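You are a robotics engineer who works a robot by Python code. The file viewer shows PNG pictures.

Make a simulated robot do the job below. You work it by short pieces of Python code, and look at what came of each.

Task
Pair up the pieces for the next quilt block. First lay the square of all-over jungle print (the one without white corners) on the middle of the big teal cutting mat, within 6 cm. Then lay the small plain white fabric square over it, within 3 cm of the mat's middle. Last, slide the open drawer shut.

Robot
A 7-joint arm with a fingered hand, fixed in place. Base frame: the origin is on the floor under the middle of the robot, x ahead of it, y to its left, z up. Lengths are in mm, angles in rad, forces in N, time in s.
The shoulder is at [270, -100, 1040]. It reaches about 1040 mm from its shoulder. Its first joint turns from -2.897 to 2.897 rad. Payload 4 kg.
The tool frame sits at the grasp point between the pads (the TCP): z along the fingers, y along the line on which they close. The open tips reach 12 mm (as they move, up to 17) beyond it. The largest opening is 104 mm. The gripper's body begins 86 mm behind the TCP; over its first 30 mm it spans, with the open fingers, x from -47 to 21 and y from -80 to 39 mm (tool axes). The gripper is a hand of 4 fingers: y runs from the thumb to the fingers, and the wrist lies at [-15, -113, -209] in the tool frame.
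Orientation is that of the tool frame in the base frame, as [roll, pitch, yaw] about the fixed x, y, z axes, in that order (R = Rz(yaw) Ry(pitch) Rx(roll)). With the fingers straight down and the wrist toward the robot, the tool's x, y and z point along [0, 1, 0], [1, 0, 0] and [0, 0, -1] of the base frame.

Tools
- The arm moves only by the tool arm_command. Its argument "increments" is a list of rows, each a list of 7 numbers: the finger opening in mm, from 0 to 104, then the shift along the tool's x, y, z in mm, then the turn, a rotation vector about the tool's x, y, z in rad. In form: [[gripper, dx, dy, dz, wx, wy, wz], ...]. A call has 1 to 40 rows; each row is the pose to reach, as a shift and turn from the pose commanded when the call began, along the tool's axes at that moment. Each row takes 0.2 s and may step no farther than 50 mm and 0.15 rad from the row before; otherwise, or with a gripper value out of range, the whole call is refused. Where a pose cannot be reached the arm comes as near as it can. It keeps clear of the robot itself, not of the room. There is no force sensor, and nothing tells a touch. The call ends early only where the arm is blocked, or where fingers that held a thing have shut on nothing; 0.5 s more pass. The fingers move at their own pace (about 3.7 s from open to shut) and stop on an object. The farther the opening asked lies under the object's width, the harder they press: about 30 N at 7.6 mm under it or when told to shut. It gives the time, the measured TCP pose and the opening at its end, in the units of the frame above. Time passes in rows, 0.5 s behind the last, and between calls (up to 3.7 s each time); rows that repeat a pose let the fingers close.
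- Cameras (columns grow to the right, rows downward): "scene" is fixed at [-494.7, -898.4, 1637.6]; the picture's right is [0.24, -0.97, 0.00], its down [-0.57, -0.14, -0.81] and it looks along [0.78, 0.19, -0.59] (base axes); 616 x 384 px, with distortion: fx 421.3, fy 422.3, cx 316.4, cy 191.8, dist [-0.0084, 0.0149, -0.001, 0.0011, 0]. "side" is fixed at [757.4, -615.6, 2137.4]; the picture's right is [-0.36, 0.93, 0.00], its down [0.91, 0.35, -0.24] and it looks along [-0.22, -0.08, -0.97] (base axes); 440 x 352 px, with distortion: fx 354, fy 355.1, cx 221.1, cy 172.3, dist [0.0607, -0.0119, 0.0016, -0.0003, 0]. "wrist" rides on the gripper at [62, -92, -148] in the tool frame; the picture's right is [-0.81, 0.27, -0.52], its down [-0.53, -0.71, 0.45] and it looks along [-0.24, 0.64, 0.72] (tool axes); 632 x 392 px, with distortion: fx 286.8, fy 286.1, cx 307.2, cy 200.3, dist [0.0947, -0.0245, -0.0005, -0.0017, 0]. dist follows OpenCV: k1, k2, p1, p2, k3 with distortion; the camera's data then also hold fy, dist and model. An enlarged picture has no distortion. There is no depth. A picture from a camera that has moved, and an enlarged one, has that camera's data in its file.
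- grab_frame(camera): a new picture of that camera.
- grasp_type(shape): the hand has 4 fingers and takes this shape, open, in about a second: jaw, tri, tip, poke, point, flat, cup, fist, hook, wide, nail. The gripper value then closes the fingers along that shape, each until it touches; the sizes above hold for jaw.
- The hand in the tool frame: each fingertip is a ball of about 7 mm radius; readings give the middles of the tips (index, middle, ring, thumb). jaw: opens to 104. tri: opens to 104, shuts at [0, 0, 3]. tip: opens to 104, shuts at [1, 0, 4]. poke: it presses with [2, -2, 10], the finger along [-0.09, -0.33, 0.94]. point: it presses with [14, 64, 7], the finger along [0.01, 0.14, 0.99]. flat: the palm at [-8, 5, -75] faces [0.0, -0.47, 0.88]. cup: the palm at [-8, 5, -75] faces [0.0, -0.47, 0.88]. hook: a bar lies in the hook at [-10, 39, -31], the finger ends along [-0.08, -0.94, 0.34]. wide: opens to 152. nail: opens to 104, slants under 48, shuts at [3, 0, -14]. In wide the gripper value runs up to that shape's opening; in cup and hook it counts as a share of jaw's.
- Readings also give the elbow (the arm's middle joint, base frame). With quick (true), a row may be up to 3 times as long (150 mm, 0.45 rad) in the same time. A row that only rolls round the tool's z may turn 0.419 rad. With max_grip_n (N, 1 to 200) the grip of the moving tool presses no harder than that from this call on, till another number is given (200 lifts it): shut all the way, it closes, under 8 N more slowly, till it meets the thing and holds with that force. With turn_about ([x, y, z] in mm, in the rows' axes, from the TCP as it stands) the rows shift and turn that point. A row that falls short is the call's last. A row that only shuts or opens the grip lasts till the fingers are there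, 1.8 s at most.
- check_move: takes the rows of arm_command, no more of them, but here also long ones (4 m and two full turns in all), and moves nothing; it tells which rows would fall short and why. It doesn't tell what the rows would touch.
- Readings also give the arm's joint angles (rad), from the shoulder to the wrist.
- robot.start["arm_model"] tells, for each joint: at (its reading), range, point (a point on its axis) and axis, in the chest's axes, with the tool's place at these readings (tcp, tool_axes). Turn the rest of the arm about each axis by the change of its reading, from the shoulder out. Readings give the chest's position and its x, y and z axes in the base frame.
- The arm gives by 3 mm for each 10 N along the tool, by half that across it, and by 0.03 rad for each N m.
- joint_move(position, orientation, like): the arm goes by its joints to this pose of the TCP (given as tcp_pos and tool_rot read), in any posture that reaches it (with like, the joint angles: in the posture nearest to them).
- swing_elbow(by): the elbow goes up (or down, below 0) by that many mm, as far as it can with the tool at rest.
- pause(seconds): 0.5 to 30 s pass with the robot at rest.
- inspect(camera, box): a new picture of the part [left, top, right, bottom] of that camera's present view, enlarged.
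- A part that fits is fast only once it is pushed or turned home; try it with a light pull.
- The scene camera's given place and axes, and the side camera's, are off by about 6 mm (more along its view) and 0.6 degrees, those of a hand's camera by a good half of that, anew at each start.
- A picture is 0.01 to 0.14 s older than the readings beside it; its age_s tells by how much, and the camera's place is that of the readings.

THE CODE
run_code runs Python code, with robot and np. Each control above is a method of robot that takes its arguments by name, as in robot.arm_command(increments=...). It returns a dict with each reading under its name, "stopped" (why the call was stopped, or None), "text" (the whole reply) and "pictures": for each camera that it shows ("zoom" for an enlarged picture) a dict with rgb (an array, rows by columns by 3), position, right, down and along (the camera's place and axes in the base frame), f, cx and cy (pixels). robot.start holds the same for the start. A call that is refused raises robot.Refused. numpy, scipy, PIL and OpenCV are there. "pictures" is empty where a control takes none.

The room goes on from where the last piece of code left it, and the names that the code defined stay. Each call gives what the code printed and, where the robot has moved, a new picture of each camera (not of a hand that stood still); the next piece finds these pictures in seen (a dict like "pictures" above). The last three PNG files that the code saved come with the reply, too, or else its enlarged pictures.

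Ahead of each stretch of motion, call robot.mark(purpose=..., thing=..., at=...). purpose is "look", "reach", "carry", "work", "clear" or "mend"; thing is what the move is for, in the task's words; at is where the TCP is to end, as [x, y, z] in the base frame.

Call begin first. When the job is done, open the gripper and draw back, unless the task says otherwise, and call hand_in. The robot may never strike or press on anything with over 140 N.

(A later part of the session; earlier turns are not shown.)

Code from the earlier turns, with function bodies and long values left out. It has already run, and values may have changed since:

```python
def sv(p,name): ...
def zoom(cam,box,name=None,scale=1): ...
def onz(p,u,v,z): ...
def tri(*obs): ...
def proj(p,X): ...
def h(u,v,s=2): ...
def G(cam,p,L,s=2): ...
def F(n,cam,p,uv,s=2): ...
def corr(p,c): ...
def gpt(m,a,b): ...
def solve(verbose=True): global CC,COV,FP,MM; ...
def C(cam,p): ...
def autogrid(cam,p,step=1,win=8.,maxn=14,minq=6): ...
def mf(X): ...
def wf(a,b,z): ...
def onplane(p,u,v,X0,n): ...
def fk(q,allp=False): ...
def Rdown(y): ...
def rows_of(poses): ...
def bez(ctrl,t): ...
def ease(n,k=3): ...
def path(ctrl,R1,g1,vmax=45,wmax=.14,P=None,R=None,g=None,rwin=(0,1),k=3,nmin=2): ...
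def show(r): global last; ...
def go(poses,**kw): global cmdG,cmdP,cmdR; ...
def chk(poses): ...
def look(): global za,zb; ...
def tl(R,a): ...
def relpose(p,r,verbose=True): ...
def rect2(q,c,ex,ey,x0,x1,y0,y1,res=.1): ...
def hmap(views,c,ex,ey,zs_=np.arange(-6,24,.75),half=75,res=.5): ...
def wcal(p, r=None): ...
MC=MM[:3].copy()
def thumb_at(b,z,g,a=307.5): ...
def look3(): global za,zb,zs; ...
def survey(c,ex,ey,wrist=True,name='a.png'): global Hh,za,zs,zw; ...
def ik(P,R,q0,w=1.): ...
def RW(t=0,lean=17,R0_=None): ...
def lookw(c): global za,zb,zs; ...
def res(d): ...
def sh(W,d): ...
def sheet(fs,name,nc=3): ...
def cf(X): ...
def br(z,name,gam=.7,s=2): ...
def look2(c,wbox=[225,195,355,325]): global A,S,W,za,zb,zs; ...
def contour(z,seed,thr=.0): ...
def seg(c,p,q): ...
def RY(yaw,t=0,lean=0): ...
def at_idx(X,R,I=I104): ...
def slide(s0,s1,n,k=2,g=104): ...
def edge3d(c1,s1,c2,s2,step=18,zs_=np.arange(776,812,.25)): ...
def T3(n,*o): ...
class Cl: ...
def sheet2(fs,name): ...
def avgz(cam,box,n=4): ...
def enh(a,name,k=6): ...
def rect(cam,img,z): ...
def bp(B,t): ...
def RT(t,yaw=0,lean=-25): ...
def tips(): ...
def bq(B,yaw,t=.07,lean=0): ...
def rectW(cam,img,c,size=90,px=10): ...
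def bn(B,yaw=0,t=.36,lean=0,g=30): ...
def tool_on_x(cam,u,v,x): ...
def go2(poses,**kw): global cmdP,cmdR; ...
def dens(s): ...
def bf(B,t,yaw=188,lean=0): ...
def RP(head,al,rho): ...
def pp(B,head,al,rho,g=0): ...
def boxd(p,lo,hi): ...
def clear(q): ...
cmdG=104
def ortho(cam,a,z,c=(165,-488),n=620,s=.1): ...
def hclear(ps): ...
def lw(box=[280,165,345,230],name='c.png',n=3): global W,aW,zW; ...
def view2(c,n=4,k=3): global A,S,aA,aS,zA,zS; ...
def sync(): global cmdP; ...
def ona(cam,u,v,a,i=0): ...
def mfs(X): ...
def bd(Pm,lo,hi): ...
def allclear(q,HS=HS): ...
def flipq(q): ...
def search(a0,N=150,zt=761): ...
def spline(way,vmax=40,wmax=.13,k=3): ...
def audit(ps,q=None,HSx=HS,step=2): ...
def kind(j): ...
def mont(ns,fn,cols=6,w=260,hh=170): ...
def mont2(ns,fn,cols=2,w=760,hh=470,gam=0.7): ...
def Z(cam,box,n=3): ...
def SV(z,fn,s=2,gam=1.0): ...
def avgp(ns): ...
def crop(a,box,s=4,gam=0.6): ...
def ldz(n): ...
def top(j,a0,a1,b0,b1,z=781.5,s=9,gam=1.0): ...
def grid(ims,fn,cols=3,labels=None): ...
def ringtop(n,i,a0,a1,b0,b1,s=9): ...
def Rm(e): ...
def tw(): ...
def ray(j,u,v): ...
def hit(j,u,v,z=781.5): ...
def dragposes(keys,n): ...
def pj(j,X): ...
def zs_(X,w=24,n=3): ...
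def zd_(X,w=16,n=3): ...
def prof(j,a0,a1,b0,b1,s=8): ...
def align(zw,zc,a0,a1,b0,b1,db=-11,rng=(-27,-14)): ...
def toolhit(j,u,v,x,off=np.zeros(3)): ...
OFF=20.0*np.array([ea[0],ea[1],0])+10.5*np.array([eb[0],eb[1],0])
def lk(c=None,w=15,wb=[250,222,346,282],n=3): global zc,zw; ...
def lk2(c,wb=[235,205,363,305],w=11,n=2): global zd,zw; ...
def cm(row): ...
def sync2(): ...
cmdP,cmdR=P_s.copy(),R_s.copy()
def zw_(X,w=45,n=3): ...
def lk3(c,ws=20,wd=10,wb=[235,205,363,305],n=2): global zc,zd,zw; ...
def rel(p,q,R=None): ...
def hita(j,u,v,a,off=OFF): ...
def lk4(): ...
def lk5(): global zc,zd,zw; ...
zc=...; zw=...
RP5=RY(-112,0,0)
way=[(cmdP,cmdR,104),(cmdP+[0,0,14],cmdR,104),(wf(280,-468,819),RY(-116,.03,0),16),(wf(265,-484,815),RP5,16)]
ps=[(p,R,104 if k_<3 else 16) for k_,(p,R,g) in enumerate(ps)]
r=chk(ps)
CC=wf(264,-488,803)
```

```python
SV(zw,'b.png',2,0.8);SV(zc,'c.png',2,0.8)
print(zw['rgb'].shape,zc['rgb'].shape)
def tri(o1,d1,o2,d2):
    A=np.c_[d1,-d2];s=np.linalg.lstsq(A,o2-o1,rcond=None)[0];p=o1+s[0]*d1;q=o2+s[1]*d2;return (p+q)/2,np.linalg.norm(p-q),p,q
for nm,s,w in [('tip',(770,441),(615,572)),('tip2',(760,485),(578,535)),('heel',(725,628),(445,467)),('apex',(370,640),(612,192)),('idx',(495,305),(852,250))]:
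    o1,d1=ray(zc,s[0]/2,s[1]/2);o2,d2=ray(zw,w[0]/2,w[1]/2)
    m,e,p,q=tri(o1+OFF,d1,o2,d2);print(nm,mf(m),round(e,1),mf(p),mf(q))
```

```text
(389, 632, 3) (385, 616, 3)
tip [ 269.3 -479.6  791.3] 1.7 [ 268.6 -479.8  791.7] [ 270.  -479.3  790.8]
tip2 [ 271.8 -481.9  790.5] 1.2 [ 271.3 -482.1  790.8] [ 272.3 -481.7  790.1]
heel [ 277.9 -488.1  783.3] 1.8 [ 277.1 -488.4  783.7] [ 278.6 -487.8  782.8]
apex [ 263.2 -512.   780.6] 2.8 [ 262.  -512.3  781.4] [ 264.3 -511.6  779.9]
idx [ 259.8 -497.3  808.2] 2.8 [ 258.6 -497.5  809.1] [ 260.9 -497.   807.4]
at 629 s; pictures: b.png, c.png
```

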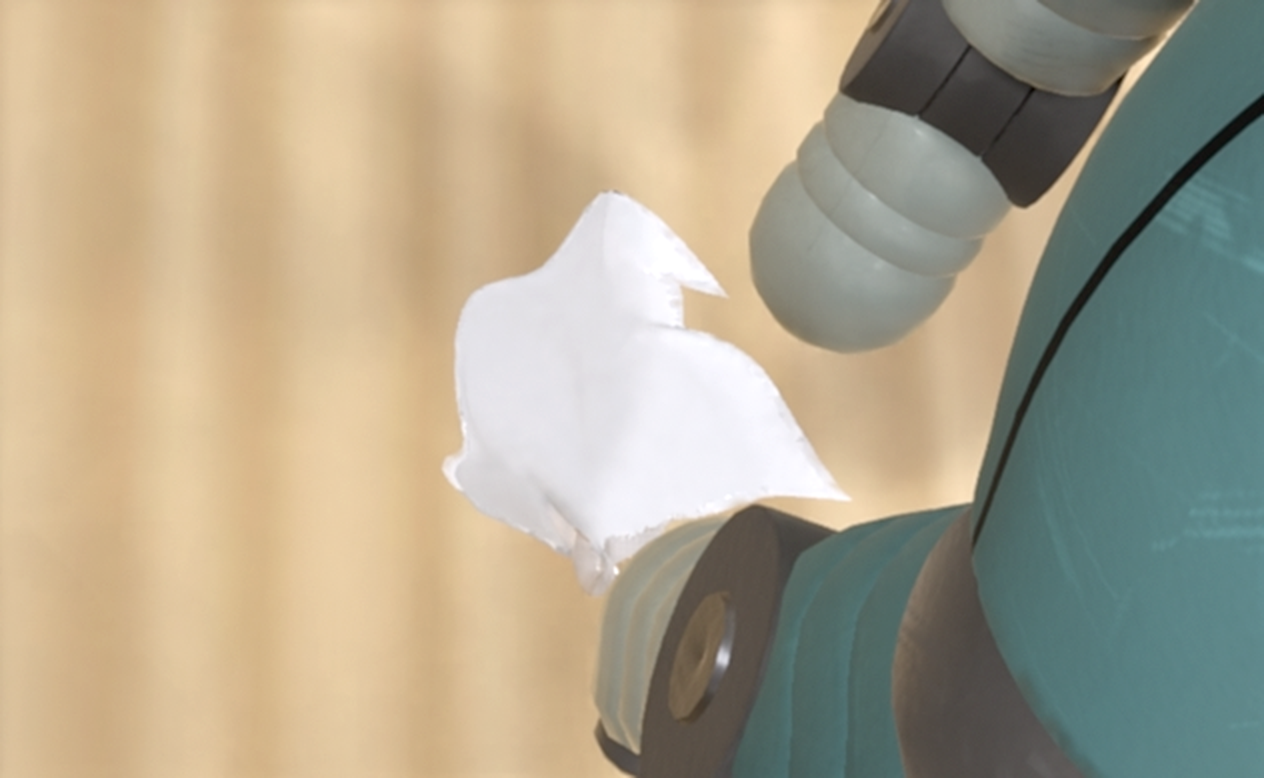

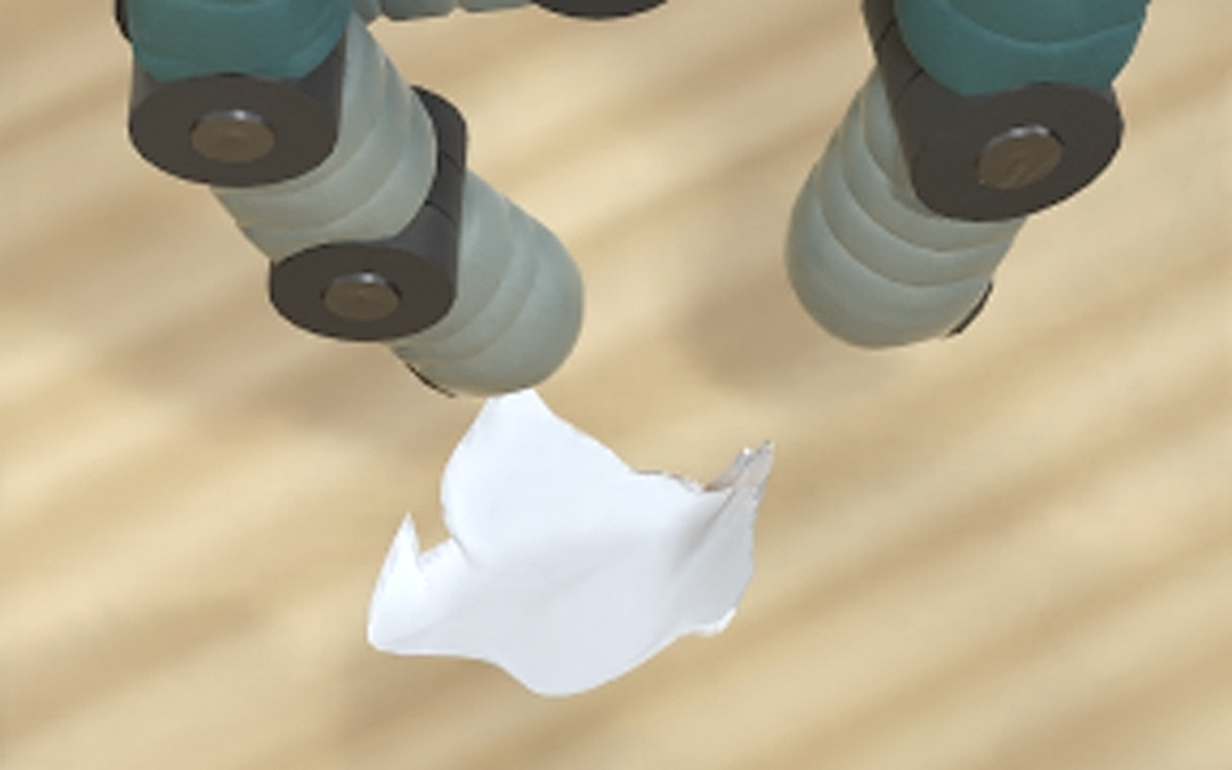

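```python
T1=wf(265,-484,801)+RP5@np.array([3.0,-2.3,0])
robot.mark(purpose='reach',thing='small plain white fabric square',at=list(T1-[0,0,5.5]))
ps=[(T1+[0,0,11],RP5,12.5),(T1+[0,0,7],RP5,12.5),(T1+[0,0,3],RP5,12.5),(T1,RP5,12.5)]
r=go(ps,max_grip_n=6);print(tw(),mf(last['tcp_pos']))
lk(wf(266,-488,796),15,[250,222,346,282],4)
```

```text
time_s: 630.1
tcp_pos: [112.7, -639.2, 801.6]
tool_rot: [-3.138, 0.0, -2.746]
finger_gap: 13.2
shape: tip
fingertips: [[1.3, 12.4, 4.5], [-8.4, -4.5, -47.9], [-25.6, -7.0, -54.8], [-0.2, -14.2, 3.5]]
joint angles: [-0.838, -1.208, -2.128, 1.485, 2.117, -1.724, 0.124]
elbow: [23.9, -422.1, 1171.8]
joints allow a turn about the tool's z of: [3.316, -6.283]
chest position: [271.4, -2.9, 1038.8]
chest axes: [[1.0, 0.0, -0.0009], [0.0, 1.0, 0.0024], [0.0009, -0.0024, 1.0]]
stopped None cmd [ 110.7 -639.3  801. ] err [2.  0.1 0.6] rot err [0.004 0.    0.003]
tips world [[106.7, -628.3, 797.1], [122.1, -640.0, 849.5], [138.9, -635.6, 856.4], [118.4, -652.2, 798.2]]
[[ 263.7 -493.6  797.1]
 [ 261.1 -474.5  849.5]
 [ 246.1 -465.7  856.4]
 [ 272.4 -468.4  798.2]] [ 267.2 -481.7  801.6]
at 630 s; pictures: scene, wrist, side, b.png, c.png
```

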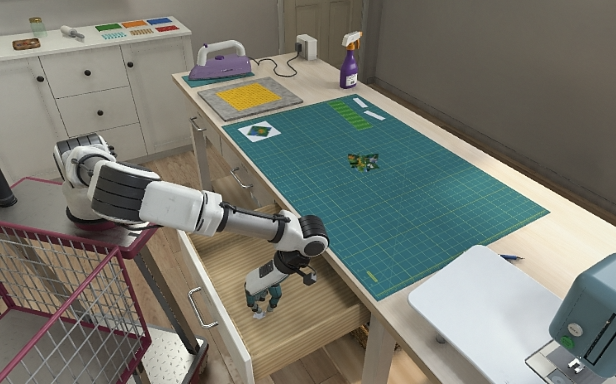

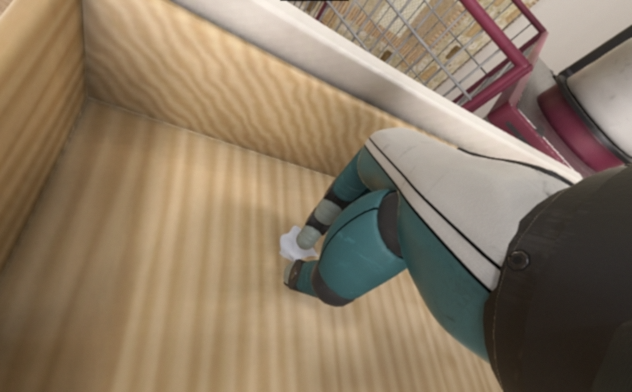

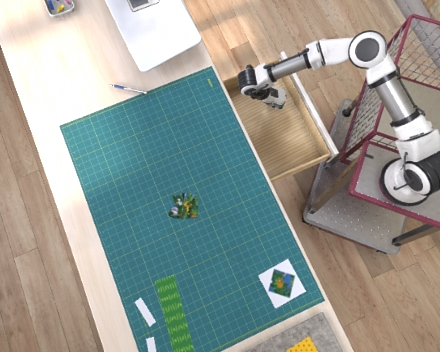

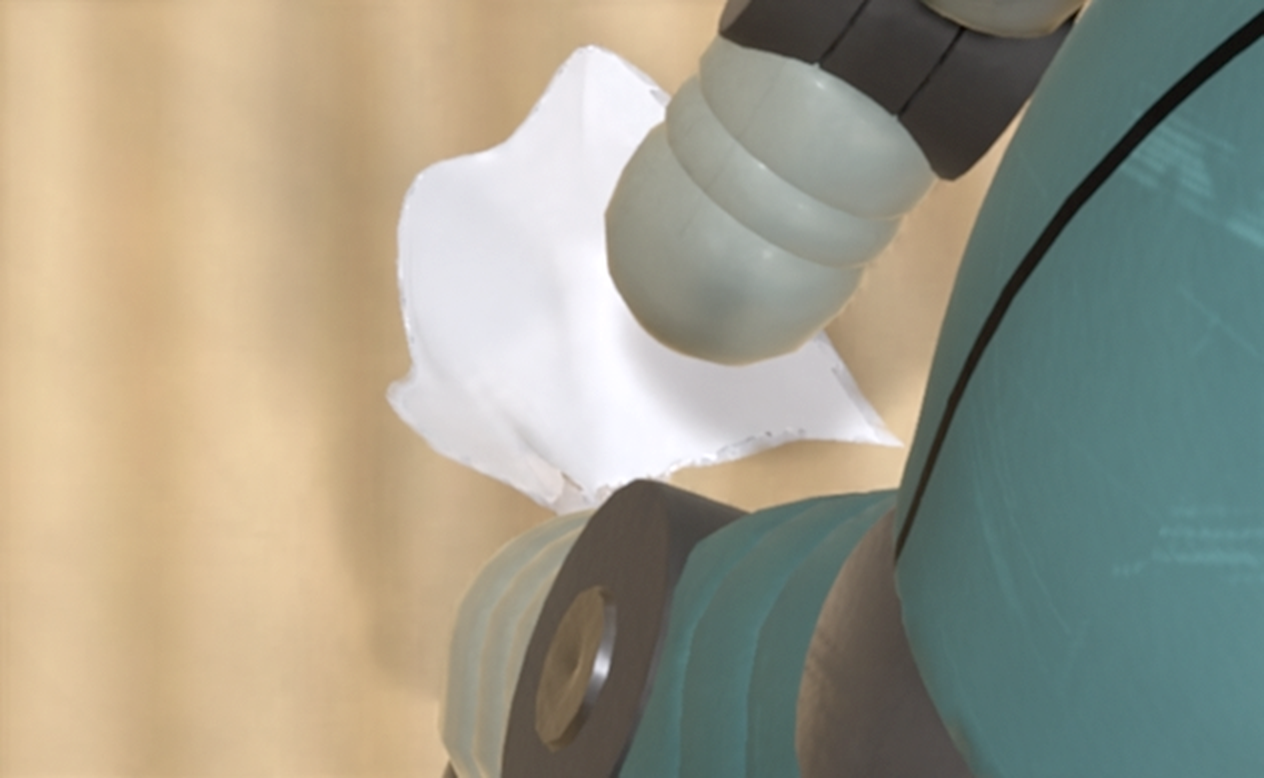

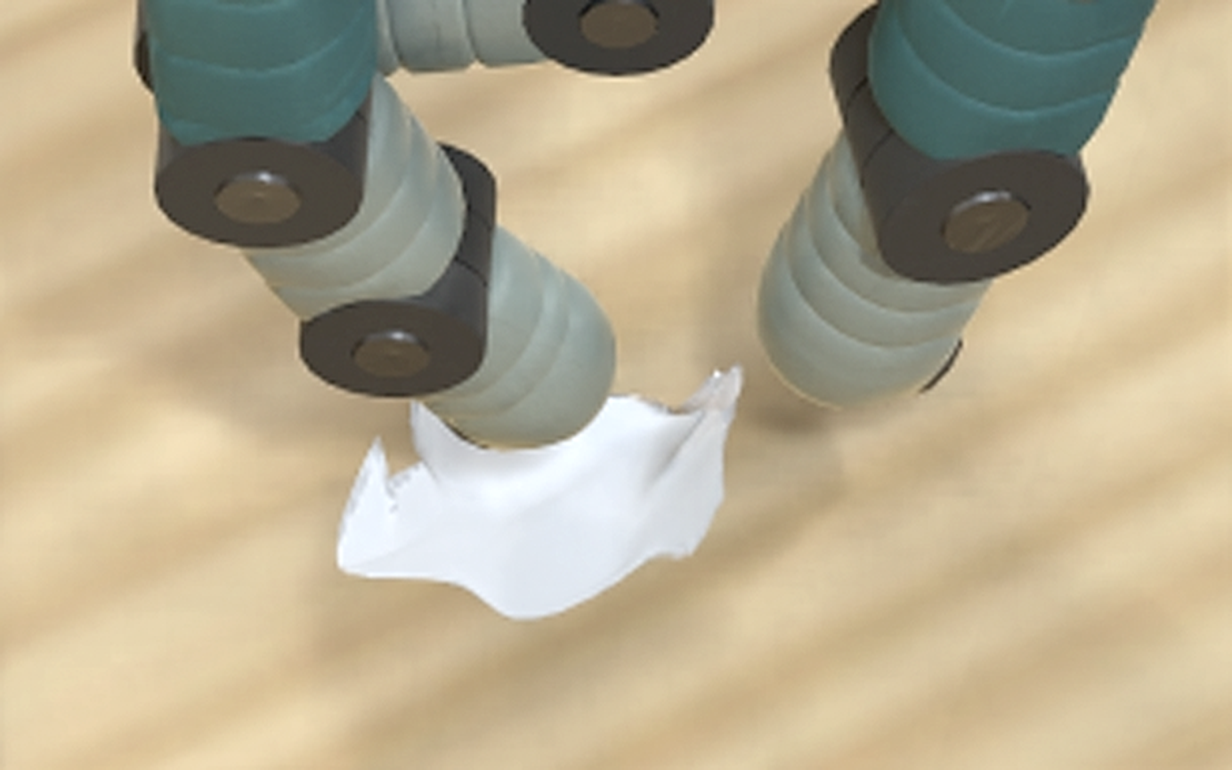

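```python
T2=T1+RP5@np.array([1.5,0,0])-[0,0,5.8]
r=go([((T1+T2)/2,RP5,12.5),(T2,RP5,12.5)]);print(tw(),mf(last['tcp_pos']))
lk(wf(266,-488,796),15,[250,222,346,282],4)
```

```text
time_s: 630.8
tcp_pos: [108.5, -639.9, 795.2]
tool_rot: [-3.138, 0.0, -2.746]
finger_gap: 13.6
shape: tip
fingertips: [[1.3, 12.4, 4.5], [-8.4, -4.0, -47.3], [-25.6, -7.0, -54.8], [-0.2, -14.2, 3.5]]
joint angles: [-0.838, -1.216, -2.133, 1.482, 2.11, -1.721, 0.122]
elbow: [23.6, -424.9, 1165.7]
joints allow a turn about the tool's z of: [3.316, -6.283]
chest position: [271.4, -3.0, 1038.8]
chest axes: [[1.0, 0.0, -0.0009], [0.0, 1.0, 0.0025], [0.0009, -0.0025, 1.0]]
stopped None cmd [ 109.4 -639.8  795.2] err [-0.9 -0.1  0. ] rot err [0.004 0.    0.003]
tips world [[102.5, -629.0, 790.7], [117.7, -640.2, 842.5], [134.7, -636.3, 850.0], [114.2, -652.9, 791.8]]
[[ 267.2 -496.1  790.7]
 [ 264.3 -477.4  842.5]
 [ 249.5 -468.2  850. ]
 [ 275.9 -470.9  791.8]] [ 270.7 -484.1  795.2]
at 631 s; pictures: scene, wrist, side, b.png, c.png
```

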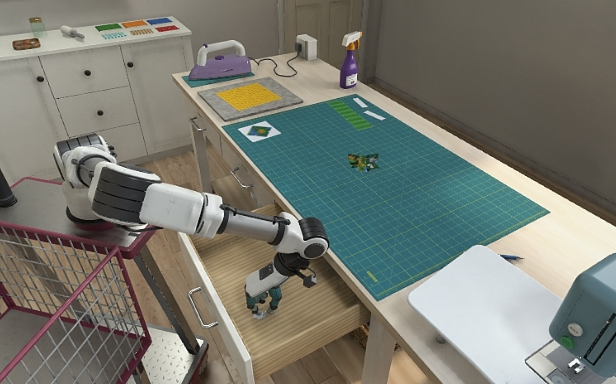

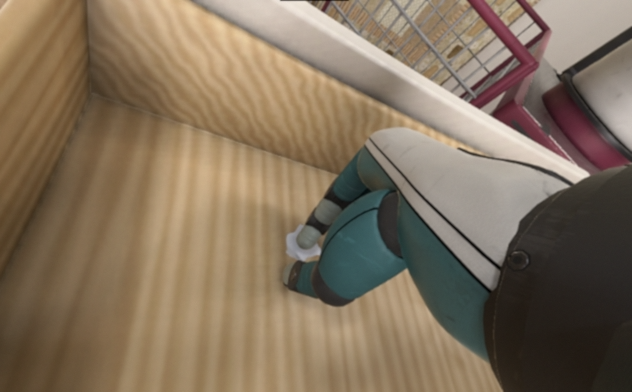

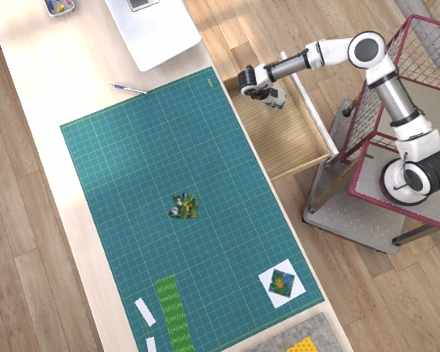

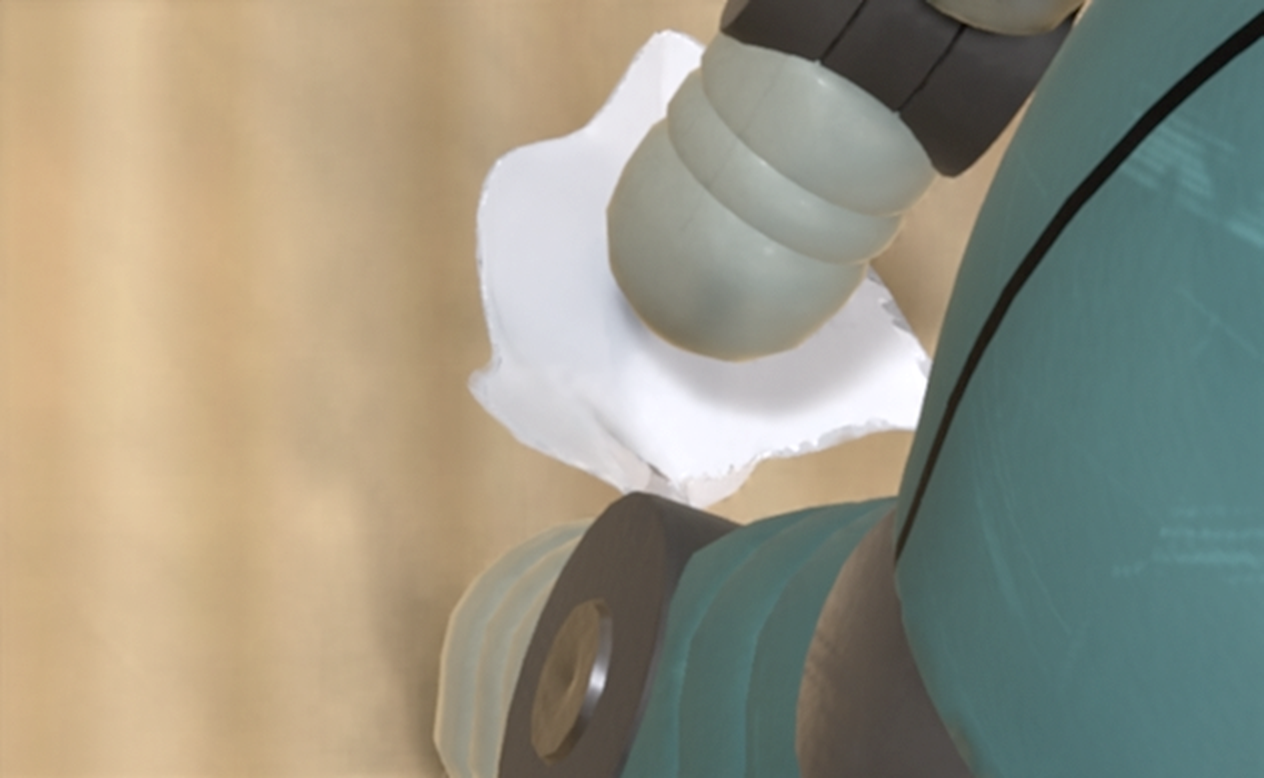

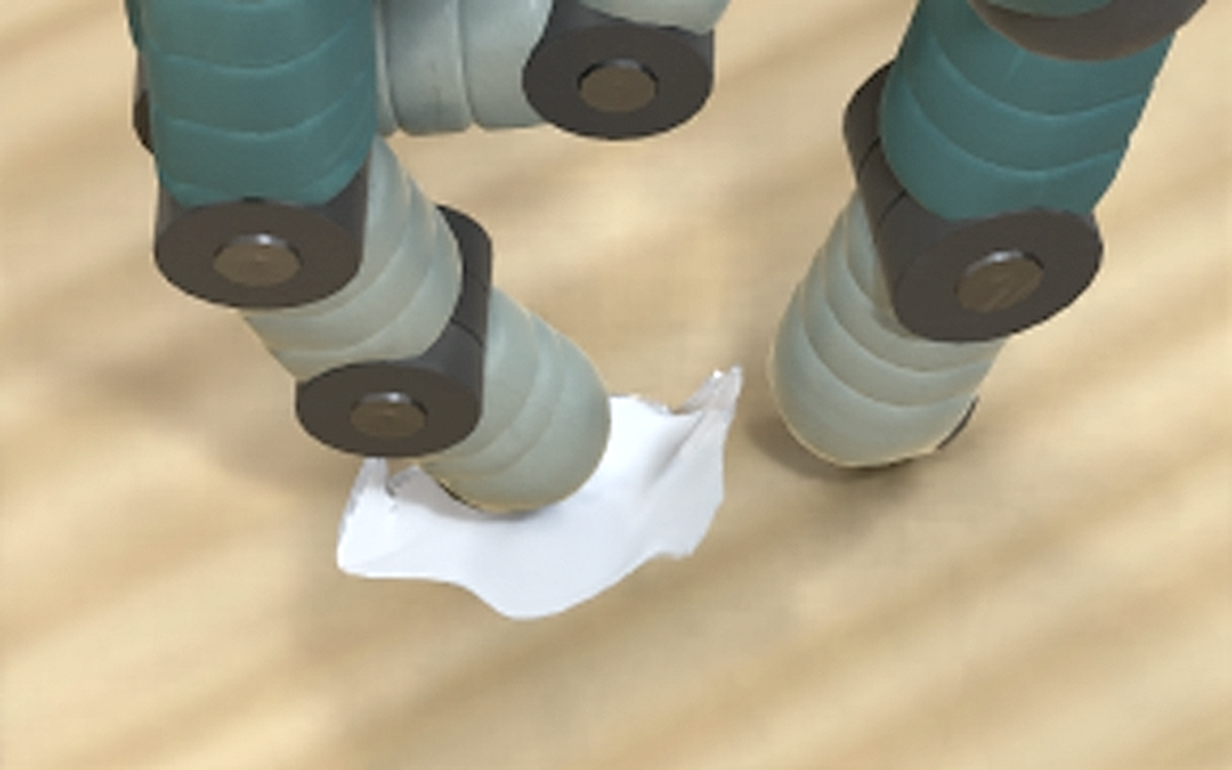

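```python
r=go([(T2,RP5,0)],max_grip_n=6);print(tw(),mf(last['tcp_pos']))
lk(wf(266,-488,796),15,[250,222,346,282],4)
```

```text
time_s: 631.9
tcp_pos: [108.6, -639.8, 795.5]
tool_rot: [-3.138, 0.0, -2.746]
finger_gap: 0.1
shape: tip
fingertips: [[1.0, 8.6, 4.9], [-8.4, -4.0, -47.3], [-25.6, -7.0, -54.8], [-0.2, -7.1, 4.1]]
joint angles: [-0.838, -1.216, -2.133, 1.482, 2.11, -1.721, 0.122]
elbow: [23.6, -424.9, 1165.7]
joints allow a turn about the tool's z of: [3.316, -6.283]
chest position: [271.4, -2.9, 1038.8]
chest axes: [[1.0, 0.0, -0.0009], [0.0, 1.0, 0.0024], [0.0009, -0.0024, 1.0]]
stopped None cmd [ 109.4 -639.8  795.2] err [-0.8  0.   0.3] rot err [0.004 0.    0.003]
tips world [[104.4, -632.3, 790.6], [117.8, -640.1, 842.8], [134.8, -636.2, 850.3], [111.5, -646.3, 791.4]]
[[ 268.2 -492.4  790.6]
 [ 264.2 -477.4  842.8]
 [ 249.4 -468.2  850.3]
 [ 273.  -477.5  791.4]] [ 270.5 -484.1  795.5]
at 636 s; pictures: scene, wrist, side, b.png, c.png
```

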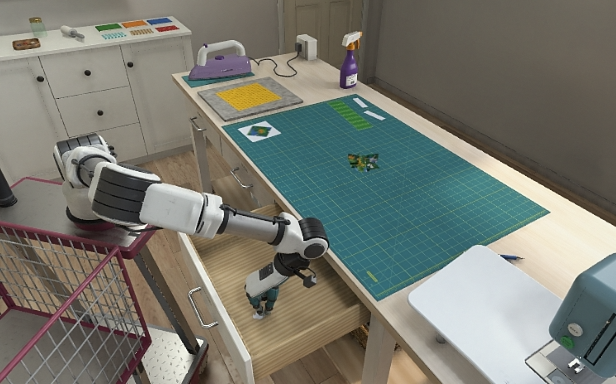

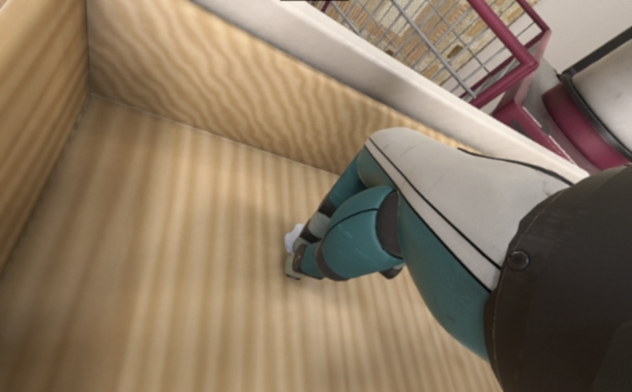

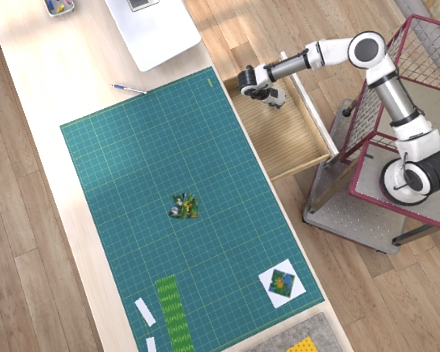

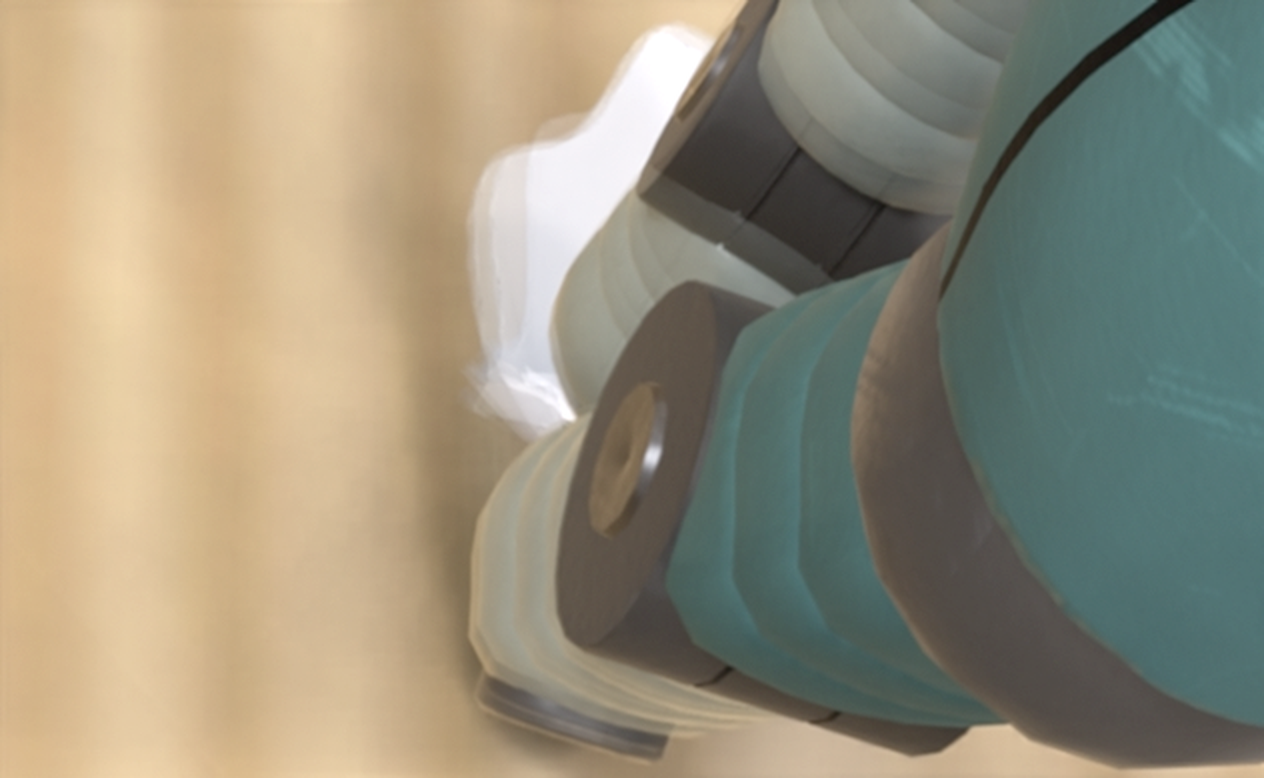

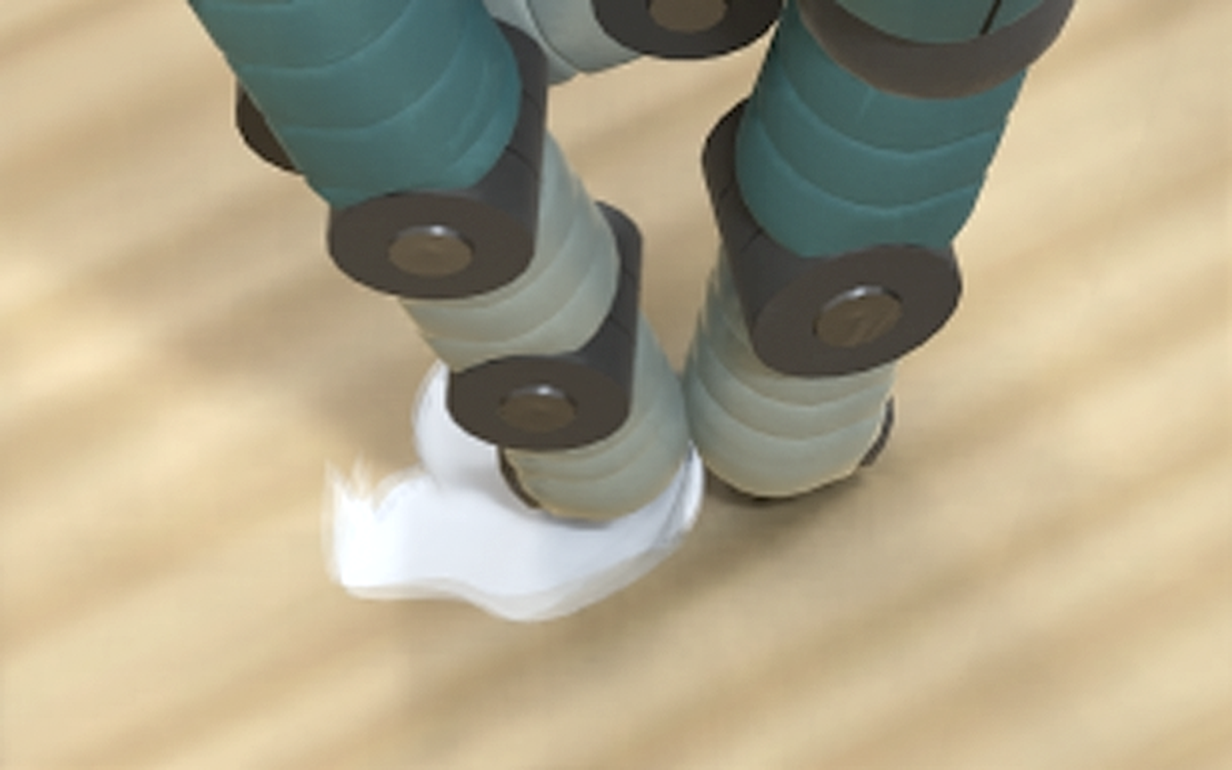

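```python
robot.mark(purpose='carry',thing='small plain white fabric square',at=list(MC+[0,0,28]))
r=go([(T2+[0,0,z],RP5,0) for z in (3,8,14,20)]);print(tw(),mf(last['tcp_pos']))
lk(wf(266,-488,806),18,[250,222,346,282],1)
```

```text
time_s: 638.1
tcp_pos: [111.4, -641.1, 815.9]
tool_rot: [-3.136, 0.0, -2.746]
finger_gap: 0.1
shape: tip
fingertips: [[1.6, 7.1, 4.9], [-8.3, -2.1, -58.8], [-25.4, -5.4, -65.5], [-0.2, -7.1, 4.1]]
joint angles: [-0.831, -1.189, -2.114, 1.485, 2.126, -1.744, 0.119]
elbow: [26.3, -417.4, 1179.3]
joints allow a turn about the tool's z of: [3.316, -3.142]
chest position: [271.4, -2.8, 1038.8]
chest axes: [[1.0, 0.0, -0.0009], [0.0, 1.0, 0.0023], [0.0009, -0.0023, 1.0]]
stopped None cmd [ 109.4 -639.8  815.2] err [ 2.  -1.3  0.7] rot err [0.006 0.    0.003]
tips world [[107.2, -635.2, 811.0], [119.7, -639.5, 874.7], [136.8, -636.0, 881.4], [114.3, -647.6, 811.8]]
[[ 268.3 -488.4  811. ]
 [ 262.5 -476.5  874.7]
 [ 247.8 -467.   881.4]
 [ 272.  -474.6  811.8]] [ 269.5 -481.2  815.9]
at 640 s; pictures: scene, wrist, side, b.png, c.png
```

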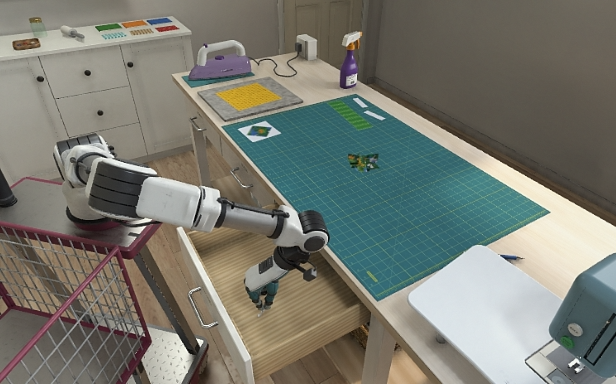

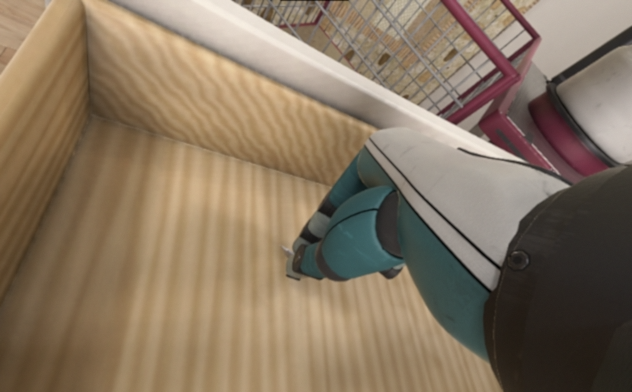

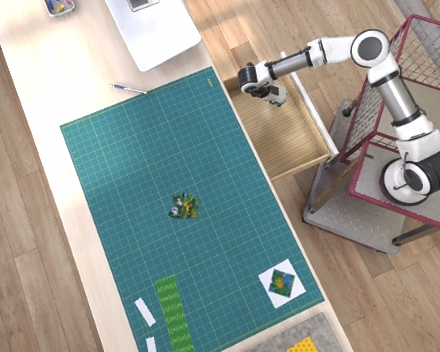

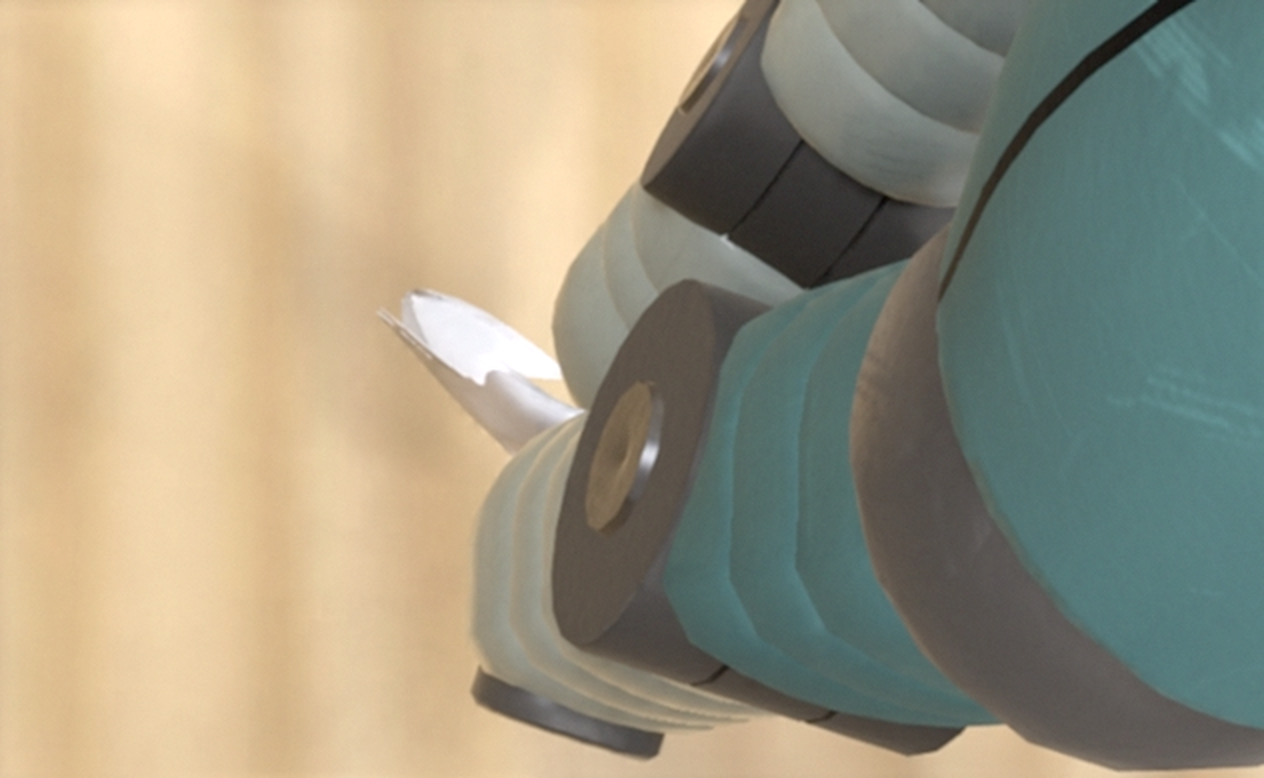

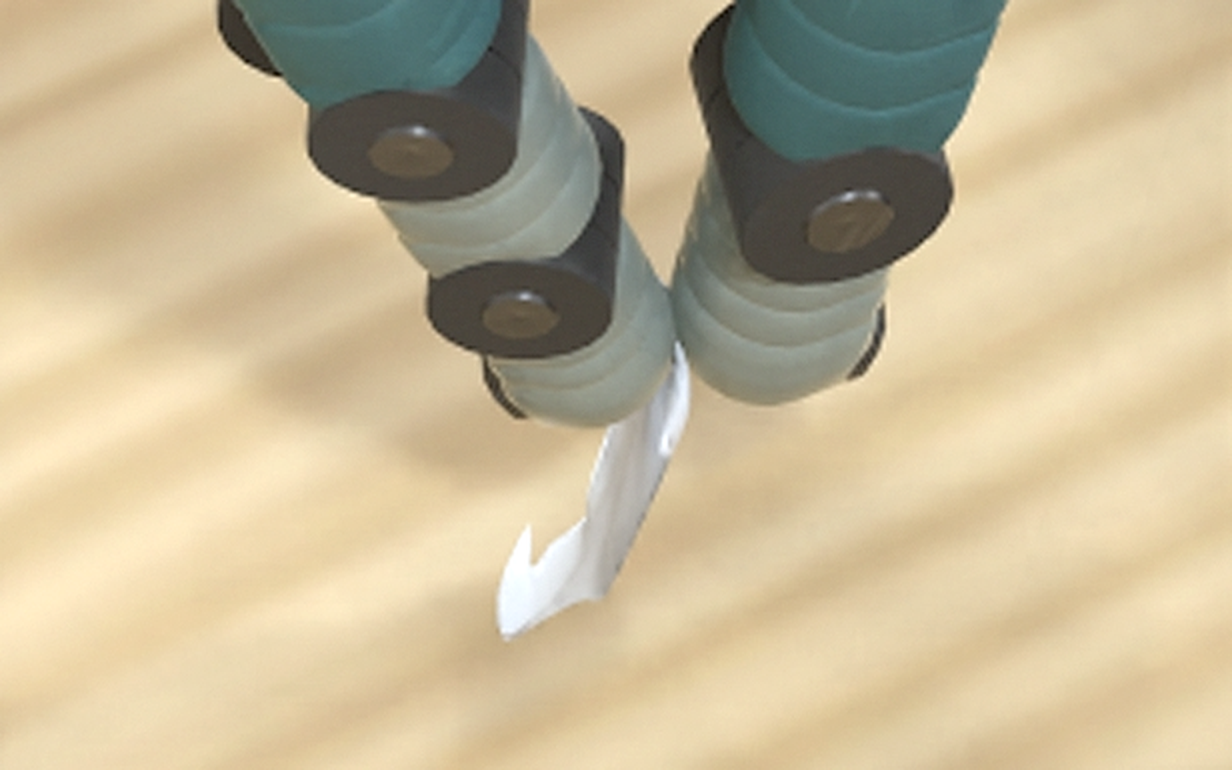

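```python
cands={}
for yf in (35,-230):
    f=lambda s:RY(-112+(yf+112)*s,0,0)
    way=[(cmdP,cmdR,0),(wf(266,-478,880),f(.03),0),(wf(240,-425,965),f(.2),0),(wf(185,-325,992),f(.45),0),(wf(90,-160,992),f(.78),0),(wf(0,0,990),f(1),0)]
    ps=spline(way,30,.11);cands[yf]=ps
    r=chk(ps);print(yf,len(ps),r['text'][:600])
    try: print(audit(ps,3))
    except Exception as e: print(e)
```

```text
28 every row is in reach
fingertips at the last pose, as now bent (base frame): [[642.0, -800.0, 985.0], [634.0, -789.0, 1049.0], [618.0, -783.0, 1056.0], [643.0, -786.0, 985.0]]
35 28 every row is in reach
fingertips at the last pose, as now bent (base frame): [[642.0, -800.0, 985.0], [634.0, -789.0, 1049.0], [618.0, -783.0, 1056.0], [643.0, -786.0, 985.0]]
0 [ 269.9 -483.4  824.6] [1.7  1.71 2.57 0.03 2.86 2.01 2.3 ] 224.3 {'table': -31, 'floor': 13, 'rwall': -15, 'tleg': -2}
2 [ 267.2 -479.7  868.5] [1.69 1.65 2.57 0.03 2.86 2.01 2.22] 228.3 {'table': -4, 'floor': 36, 'rwall': -9, 'tleg': 30}
4 [ 258.1 -462.6  921.6] [1.66 1.56 2.57 0.03 2.86 2.01 2.05] 221.9 {'table': 8, 'rwall': 18, 'tleg': 13}
6 [ 242.7 -430.3  961.6] [1.59 1.48 2.57 0.03 2.86 2.01 1.89] 210.3 {'table': 5}
8 [ 226.  -398.7  977.2] [1.52 1.44 2.57 0.03 2.86 2.01 1.75] 197.4 {'table': 32}
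10 [ 206.9 -364.   987.8] [1.45 1.41 2.57 0.03 2.86 2.01 1.62] 185.4 {}
12 [ 186.  -326.7  992. ] [1.37 1.4  2.57 0.03 2.86 2.01 1.51] 174.4 {}
14 [ 163.3 -287.   992. ] [1.28 1.38 2.57 0.03 2.86 2.01 1.4 ] 165.7 {}
16 [ 138.8 -244.5  992. ] [1.2  1.37 2.57 0.03 2.86 2.01 1.3 ] 160.3 {}
18 [ 112.7 -199.5  992. ] [1.12 1.37 2.57 0.03 2.86 1.94 1.2 ] 157.9 {}
20 [  85.6 -152.3  992. ] [1.05 1.38 2.57 0.03 2.86 1.84 1.11] 154.0 {}
22 [  57.1 -101.9  991.6] [0.99 1.39 2.57 0.03 2.86 1.74 1.04] 146.0 {}
24 [ 26.9 -48.2 990.8] [0.92 1.4  2.57 0.03 2.86 1.62 0.98] 138.0 {}
26 [  4.6  -8.2 990.1] [0.89 1.41 2.57 0.03 2.86 1.52 0.93] 133.6 {}
27 [  0.   0. 990.] [0.88 1.41 2.57 0.03 2.86 1.5  0.93] 132.9 {}
[0.878 1.414 2.566 0.035 2.862 1.505 0.926]
26 every row is in reach
fingertips at the last pose, as now bent (base frame): [[650.0, -792.0, 985.0], [639.0, -800.0, 1049.0], [635.0, -817.0, 1056.0], [635.0, -792.0, 985.0]]
-230 26 every row is in reach
fingertips at the last pose, as now bent (base frame): [[650.0, -792.0, 985.0], [639.0, -800.0, 1049.0], [635.0, -817.0, 1056.0], [635.0, -792.0, 985.0]]
0 [ 269.9 -483.4  824. ] [1.7  1.72 2.57 0.03 2.86 2.01 2.31] 226.0 {'table': -32, 'floor': 12, 'rwall': -15, 'tleg': -2}
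2 [ 267.4 -480.   865.9] [1.7  1.66 2.57 0.03 2.86 2.01 2.31] 238.8 {'table': -7, 'floor': 39, 'rwall': -9, 'tleg': 24}
4 [ 258.  -462.2  921.9] [1.68 1.58 2.57 0.03 2.86 2.01 2.41] 270.3 {'table': 31, 'rwall': 33, 'tleg': 34}
6 [ 240.6 -426.2  964.3] [1.63 1.53 2.57 0.03 2.86 2.01 2.6 ] 307.7 {'table': -3, 'tleg': 27}
8 [ 220.3 -388.3  981. ] [1.56 1.51 2.57 0.03 2.86 2.01 2.86] 345.0 {'table': 23}
10 [ 196.2 -345.   990.8] [1.49 1.49 2.57 0.03 2.86 2.01 3.  ] 382.1 {'table': 41}
12 [ 170.2 -298.9  992. ] [1.45 1.47 2.57 0.03 2.86 2.01 3.  ] 426.4 {}
14 [ 141.2 -248.6  992. ] [1.4  1.44 2.57 0.03 2.86 2.01 3.  ] 478.5 {}
16 [ 110.9 -196.5  992. ] [1.35 1.42 2.57 0.03 2.86 2.01 3.  ] 536.3 {}
18 [  81.6 -145.2  992. ] [1.3  1.4  2.57 0.03 2.86 2.01 3.  ] 593.2 {}
20 [ 52.9 -94.5 991.6] [1.24 1.39 2.57 0.03 2.86 2.01 3.  ] 641.3 {}
22 [ 24.3 -43.6 990.8] [1.2  1.38 2.57 0.03 2.86 2.01 3.  ] 691.2 {}
24 [  4.   -7.3 990.1] [1.16 1.37 2.57 0.03 2.86 2.01 3.  ] 727.7 {}
25 [ -0.   0. 990.] [1.16 1.36 2.57 0.03 2.86 2.01 3.  ] 735.1 {}
[1.157 1.364 2.566 0.035 2.862 2.007 3.002]
at 646 s; pictures: scene, wrist, side
```

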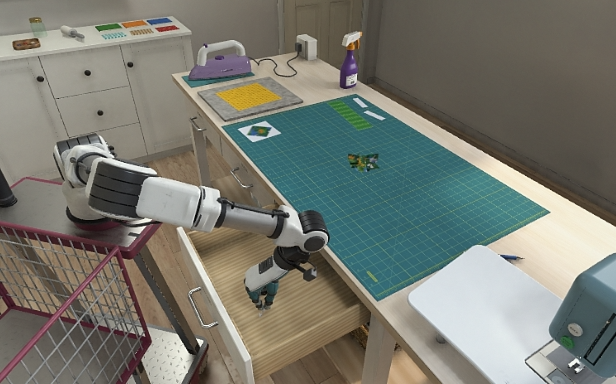

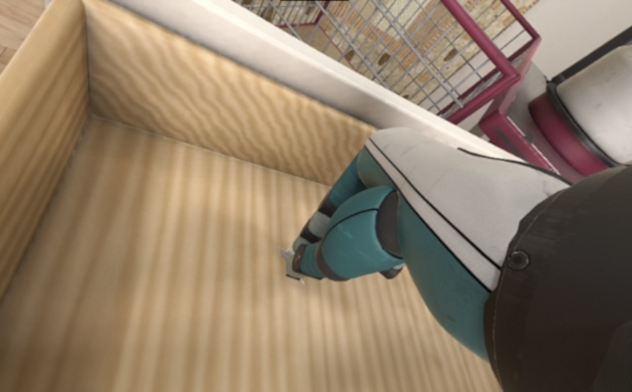

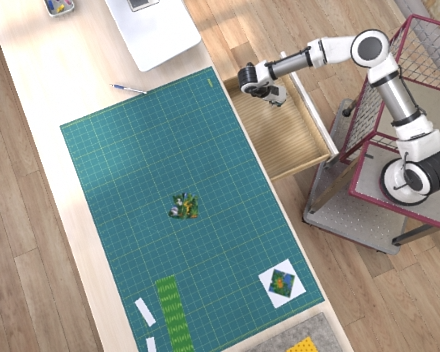

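```python
r=go(cands[35]);print(tw(),mf(last['tcp_pos']))
zw=Z('wrist',[230,205,370,293],1);SV(zw,'b.png',2,0.8)
zc=zs_(wf(0,0,950),32,1);SV(zc,'c.png',2,0.8)
```

```text
time_s: 656.3
tcp_pos: [641.3, -792.5, 988.2]
tool_rot: [-3.14, 0.004, -0.178]
finger_gap: 0.1
shape: tip
fingertips: [[1.6, 7.1, 4.9], [-8.3, -2.1, -58.8], [-25.4, -5.4, -65.5], [-0.2, -7.1, 4.1]]
joint angles: [-1.606, -1.107, -1.892, 1.199, 1.48, -1.333, -1.724]
elbow: [321.8, -484.5, 1220.9]
joints allow a turn about the tool's z of: [0.873, -1.047]
chest position: [272.3, -2.9, 1038.3]
chest axes: [[1.0, 0.0, -0.0015], [0.0, 1.0, 0.0026], [0.0015, -0.0026, 1.0]]
stopped None cmd [ 641.8 -792.5  990. ] err [-0.5 -0.  -1.8] rot err [ 0.002 -0.004  0.   ]
tips world [[641.6, -799.8, 983.3], [633.7, -789.1, 1047.0], [617.5, -782.8, 1053.8], [642.3, -785.5, 984.1]]
[[   5.3    5.1  983.3]
 [   3.3   -8.1 1047. ]
 [  10.4  -23.9 1053.8]
 [  -5.3   -4.5  984.1]] [  0.4  -0.3 988.2]
at 658 s; pictures: scene, wrist, side, b.png, c.png
```

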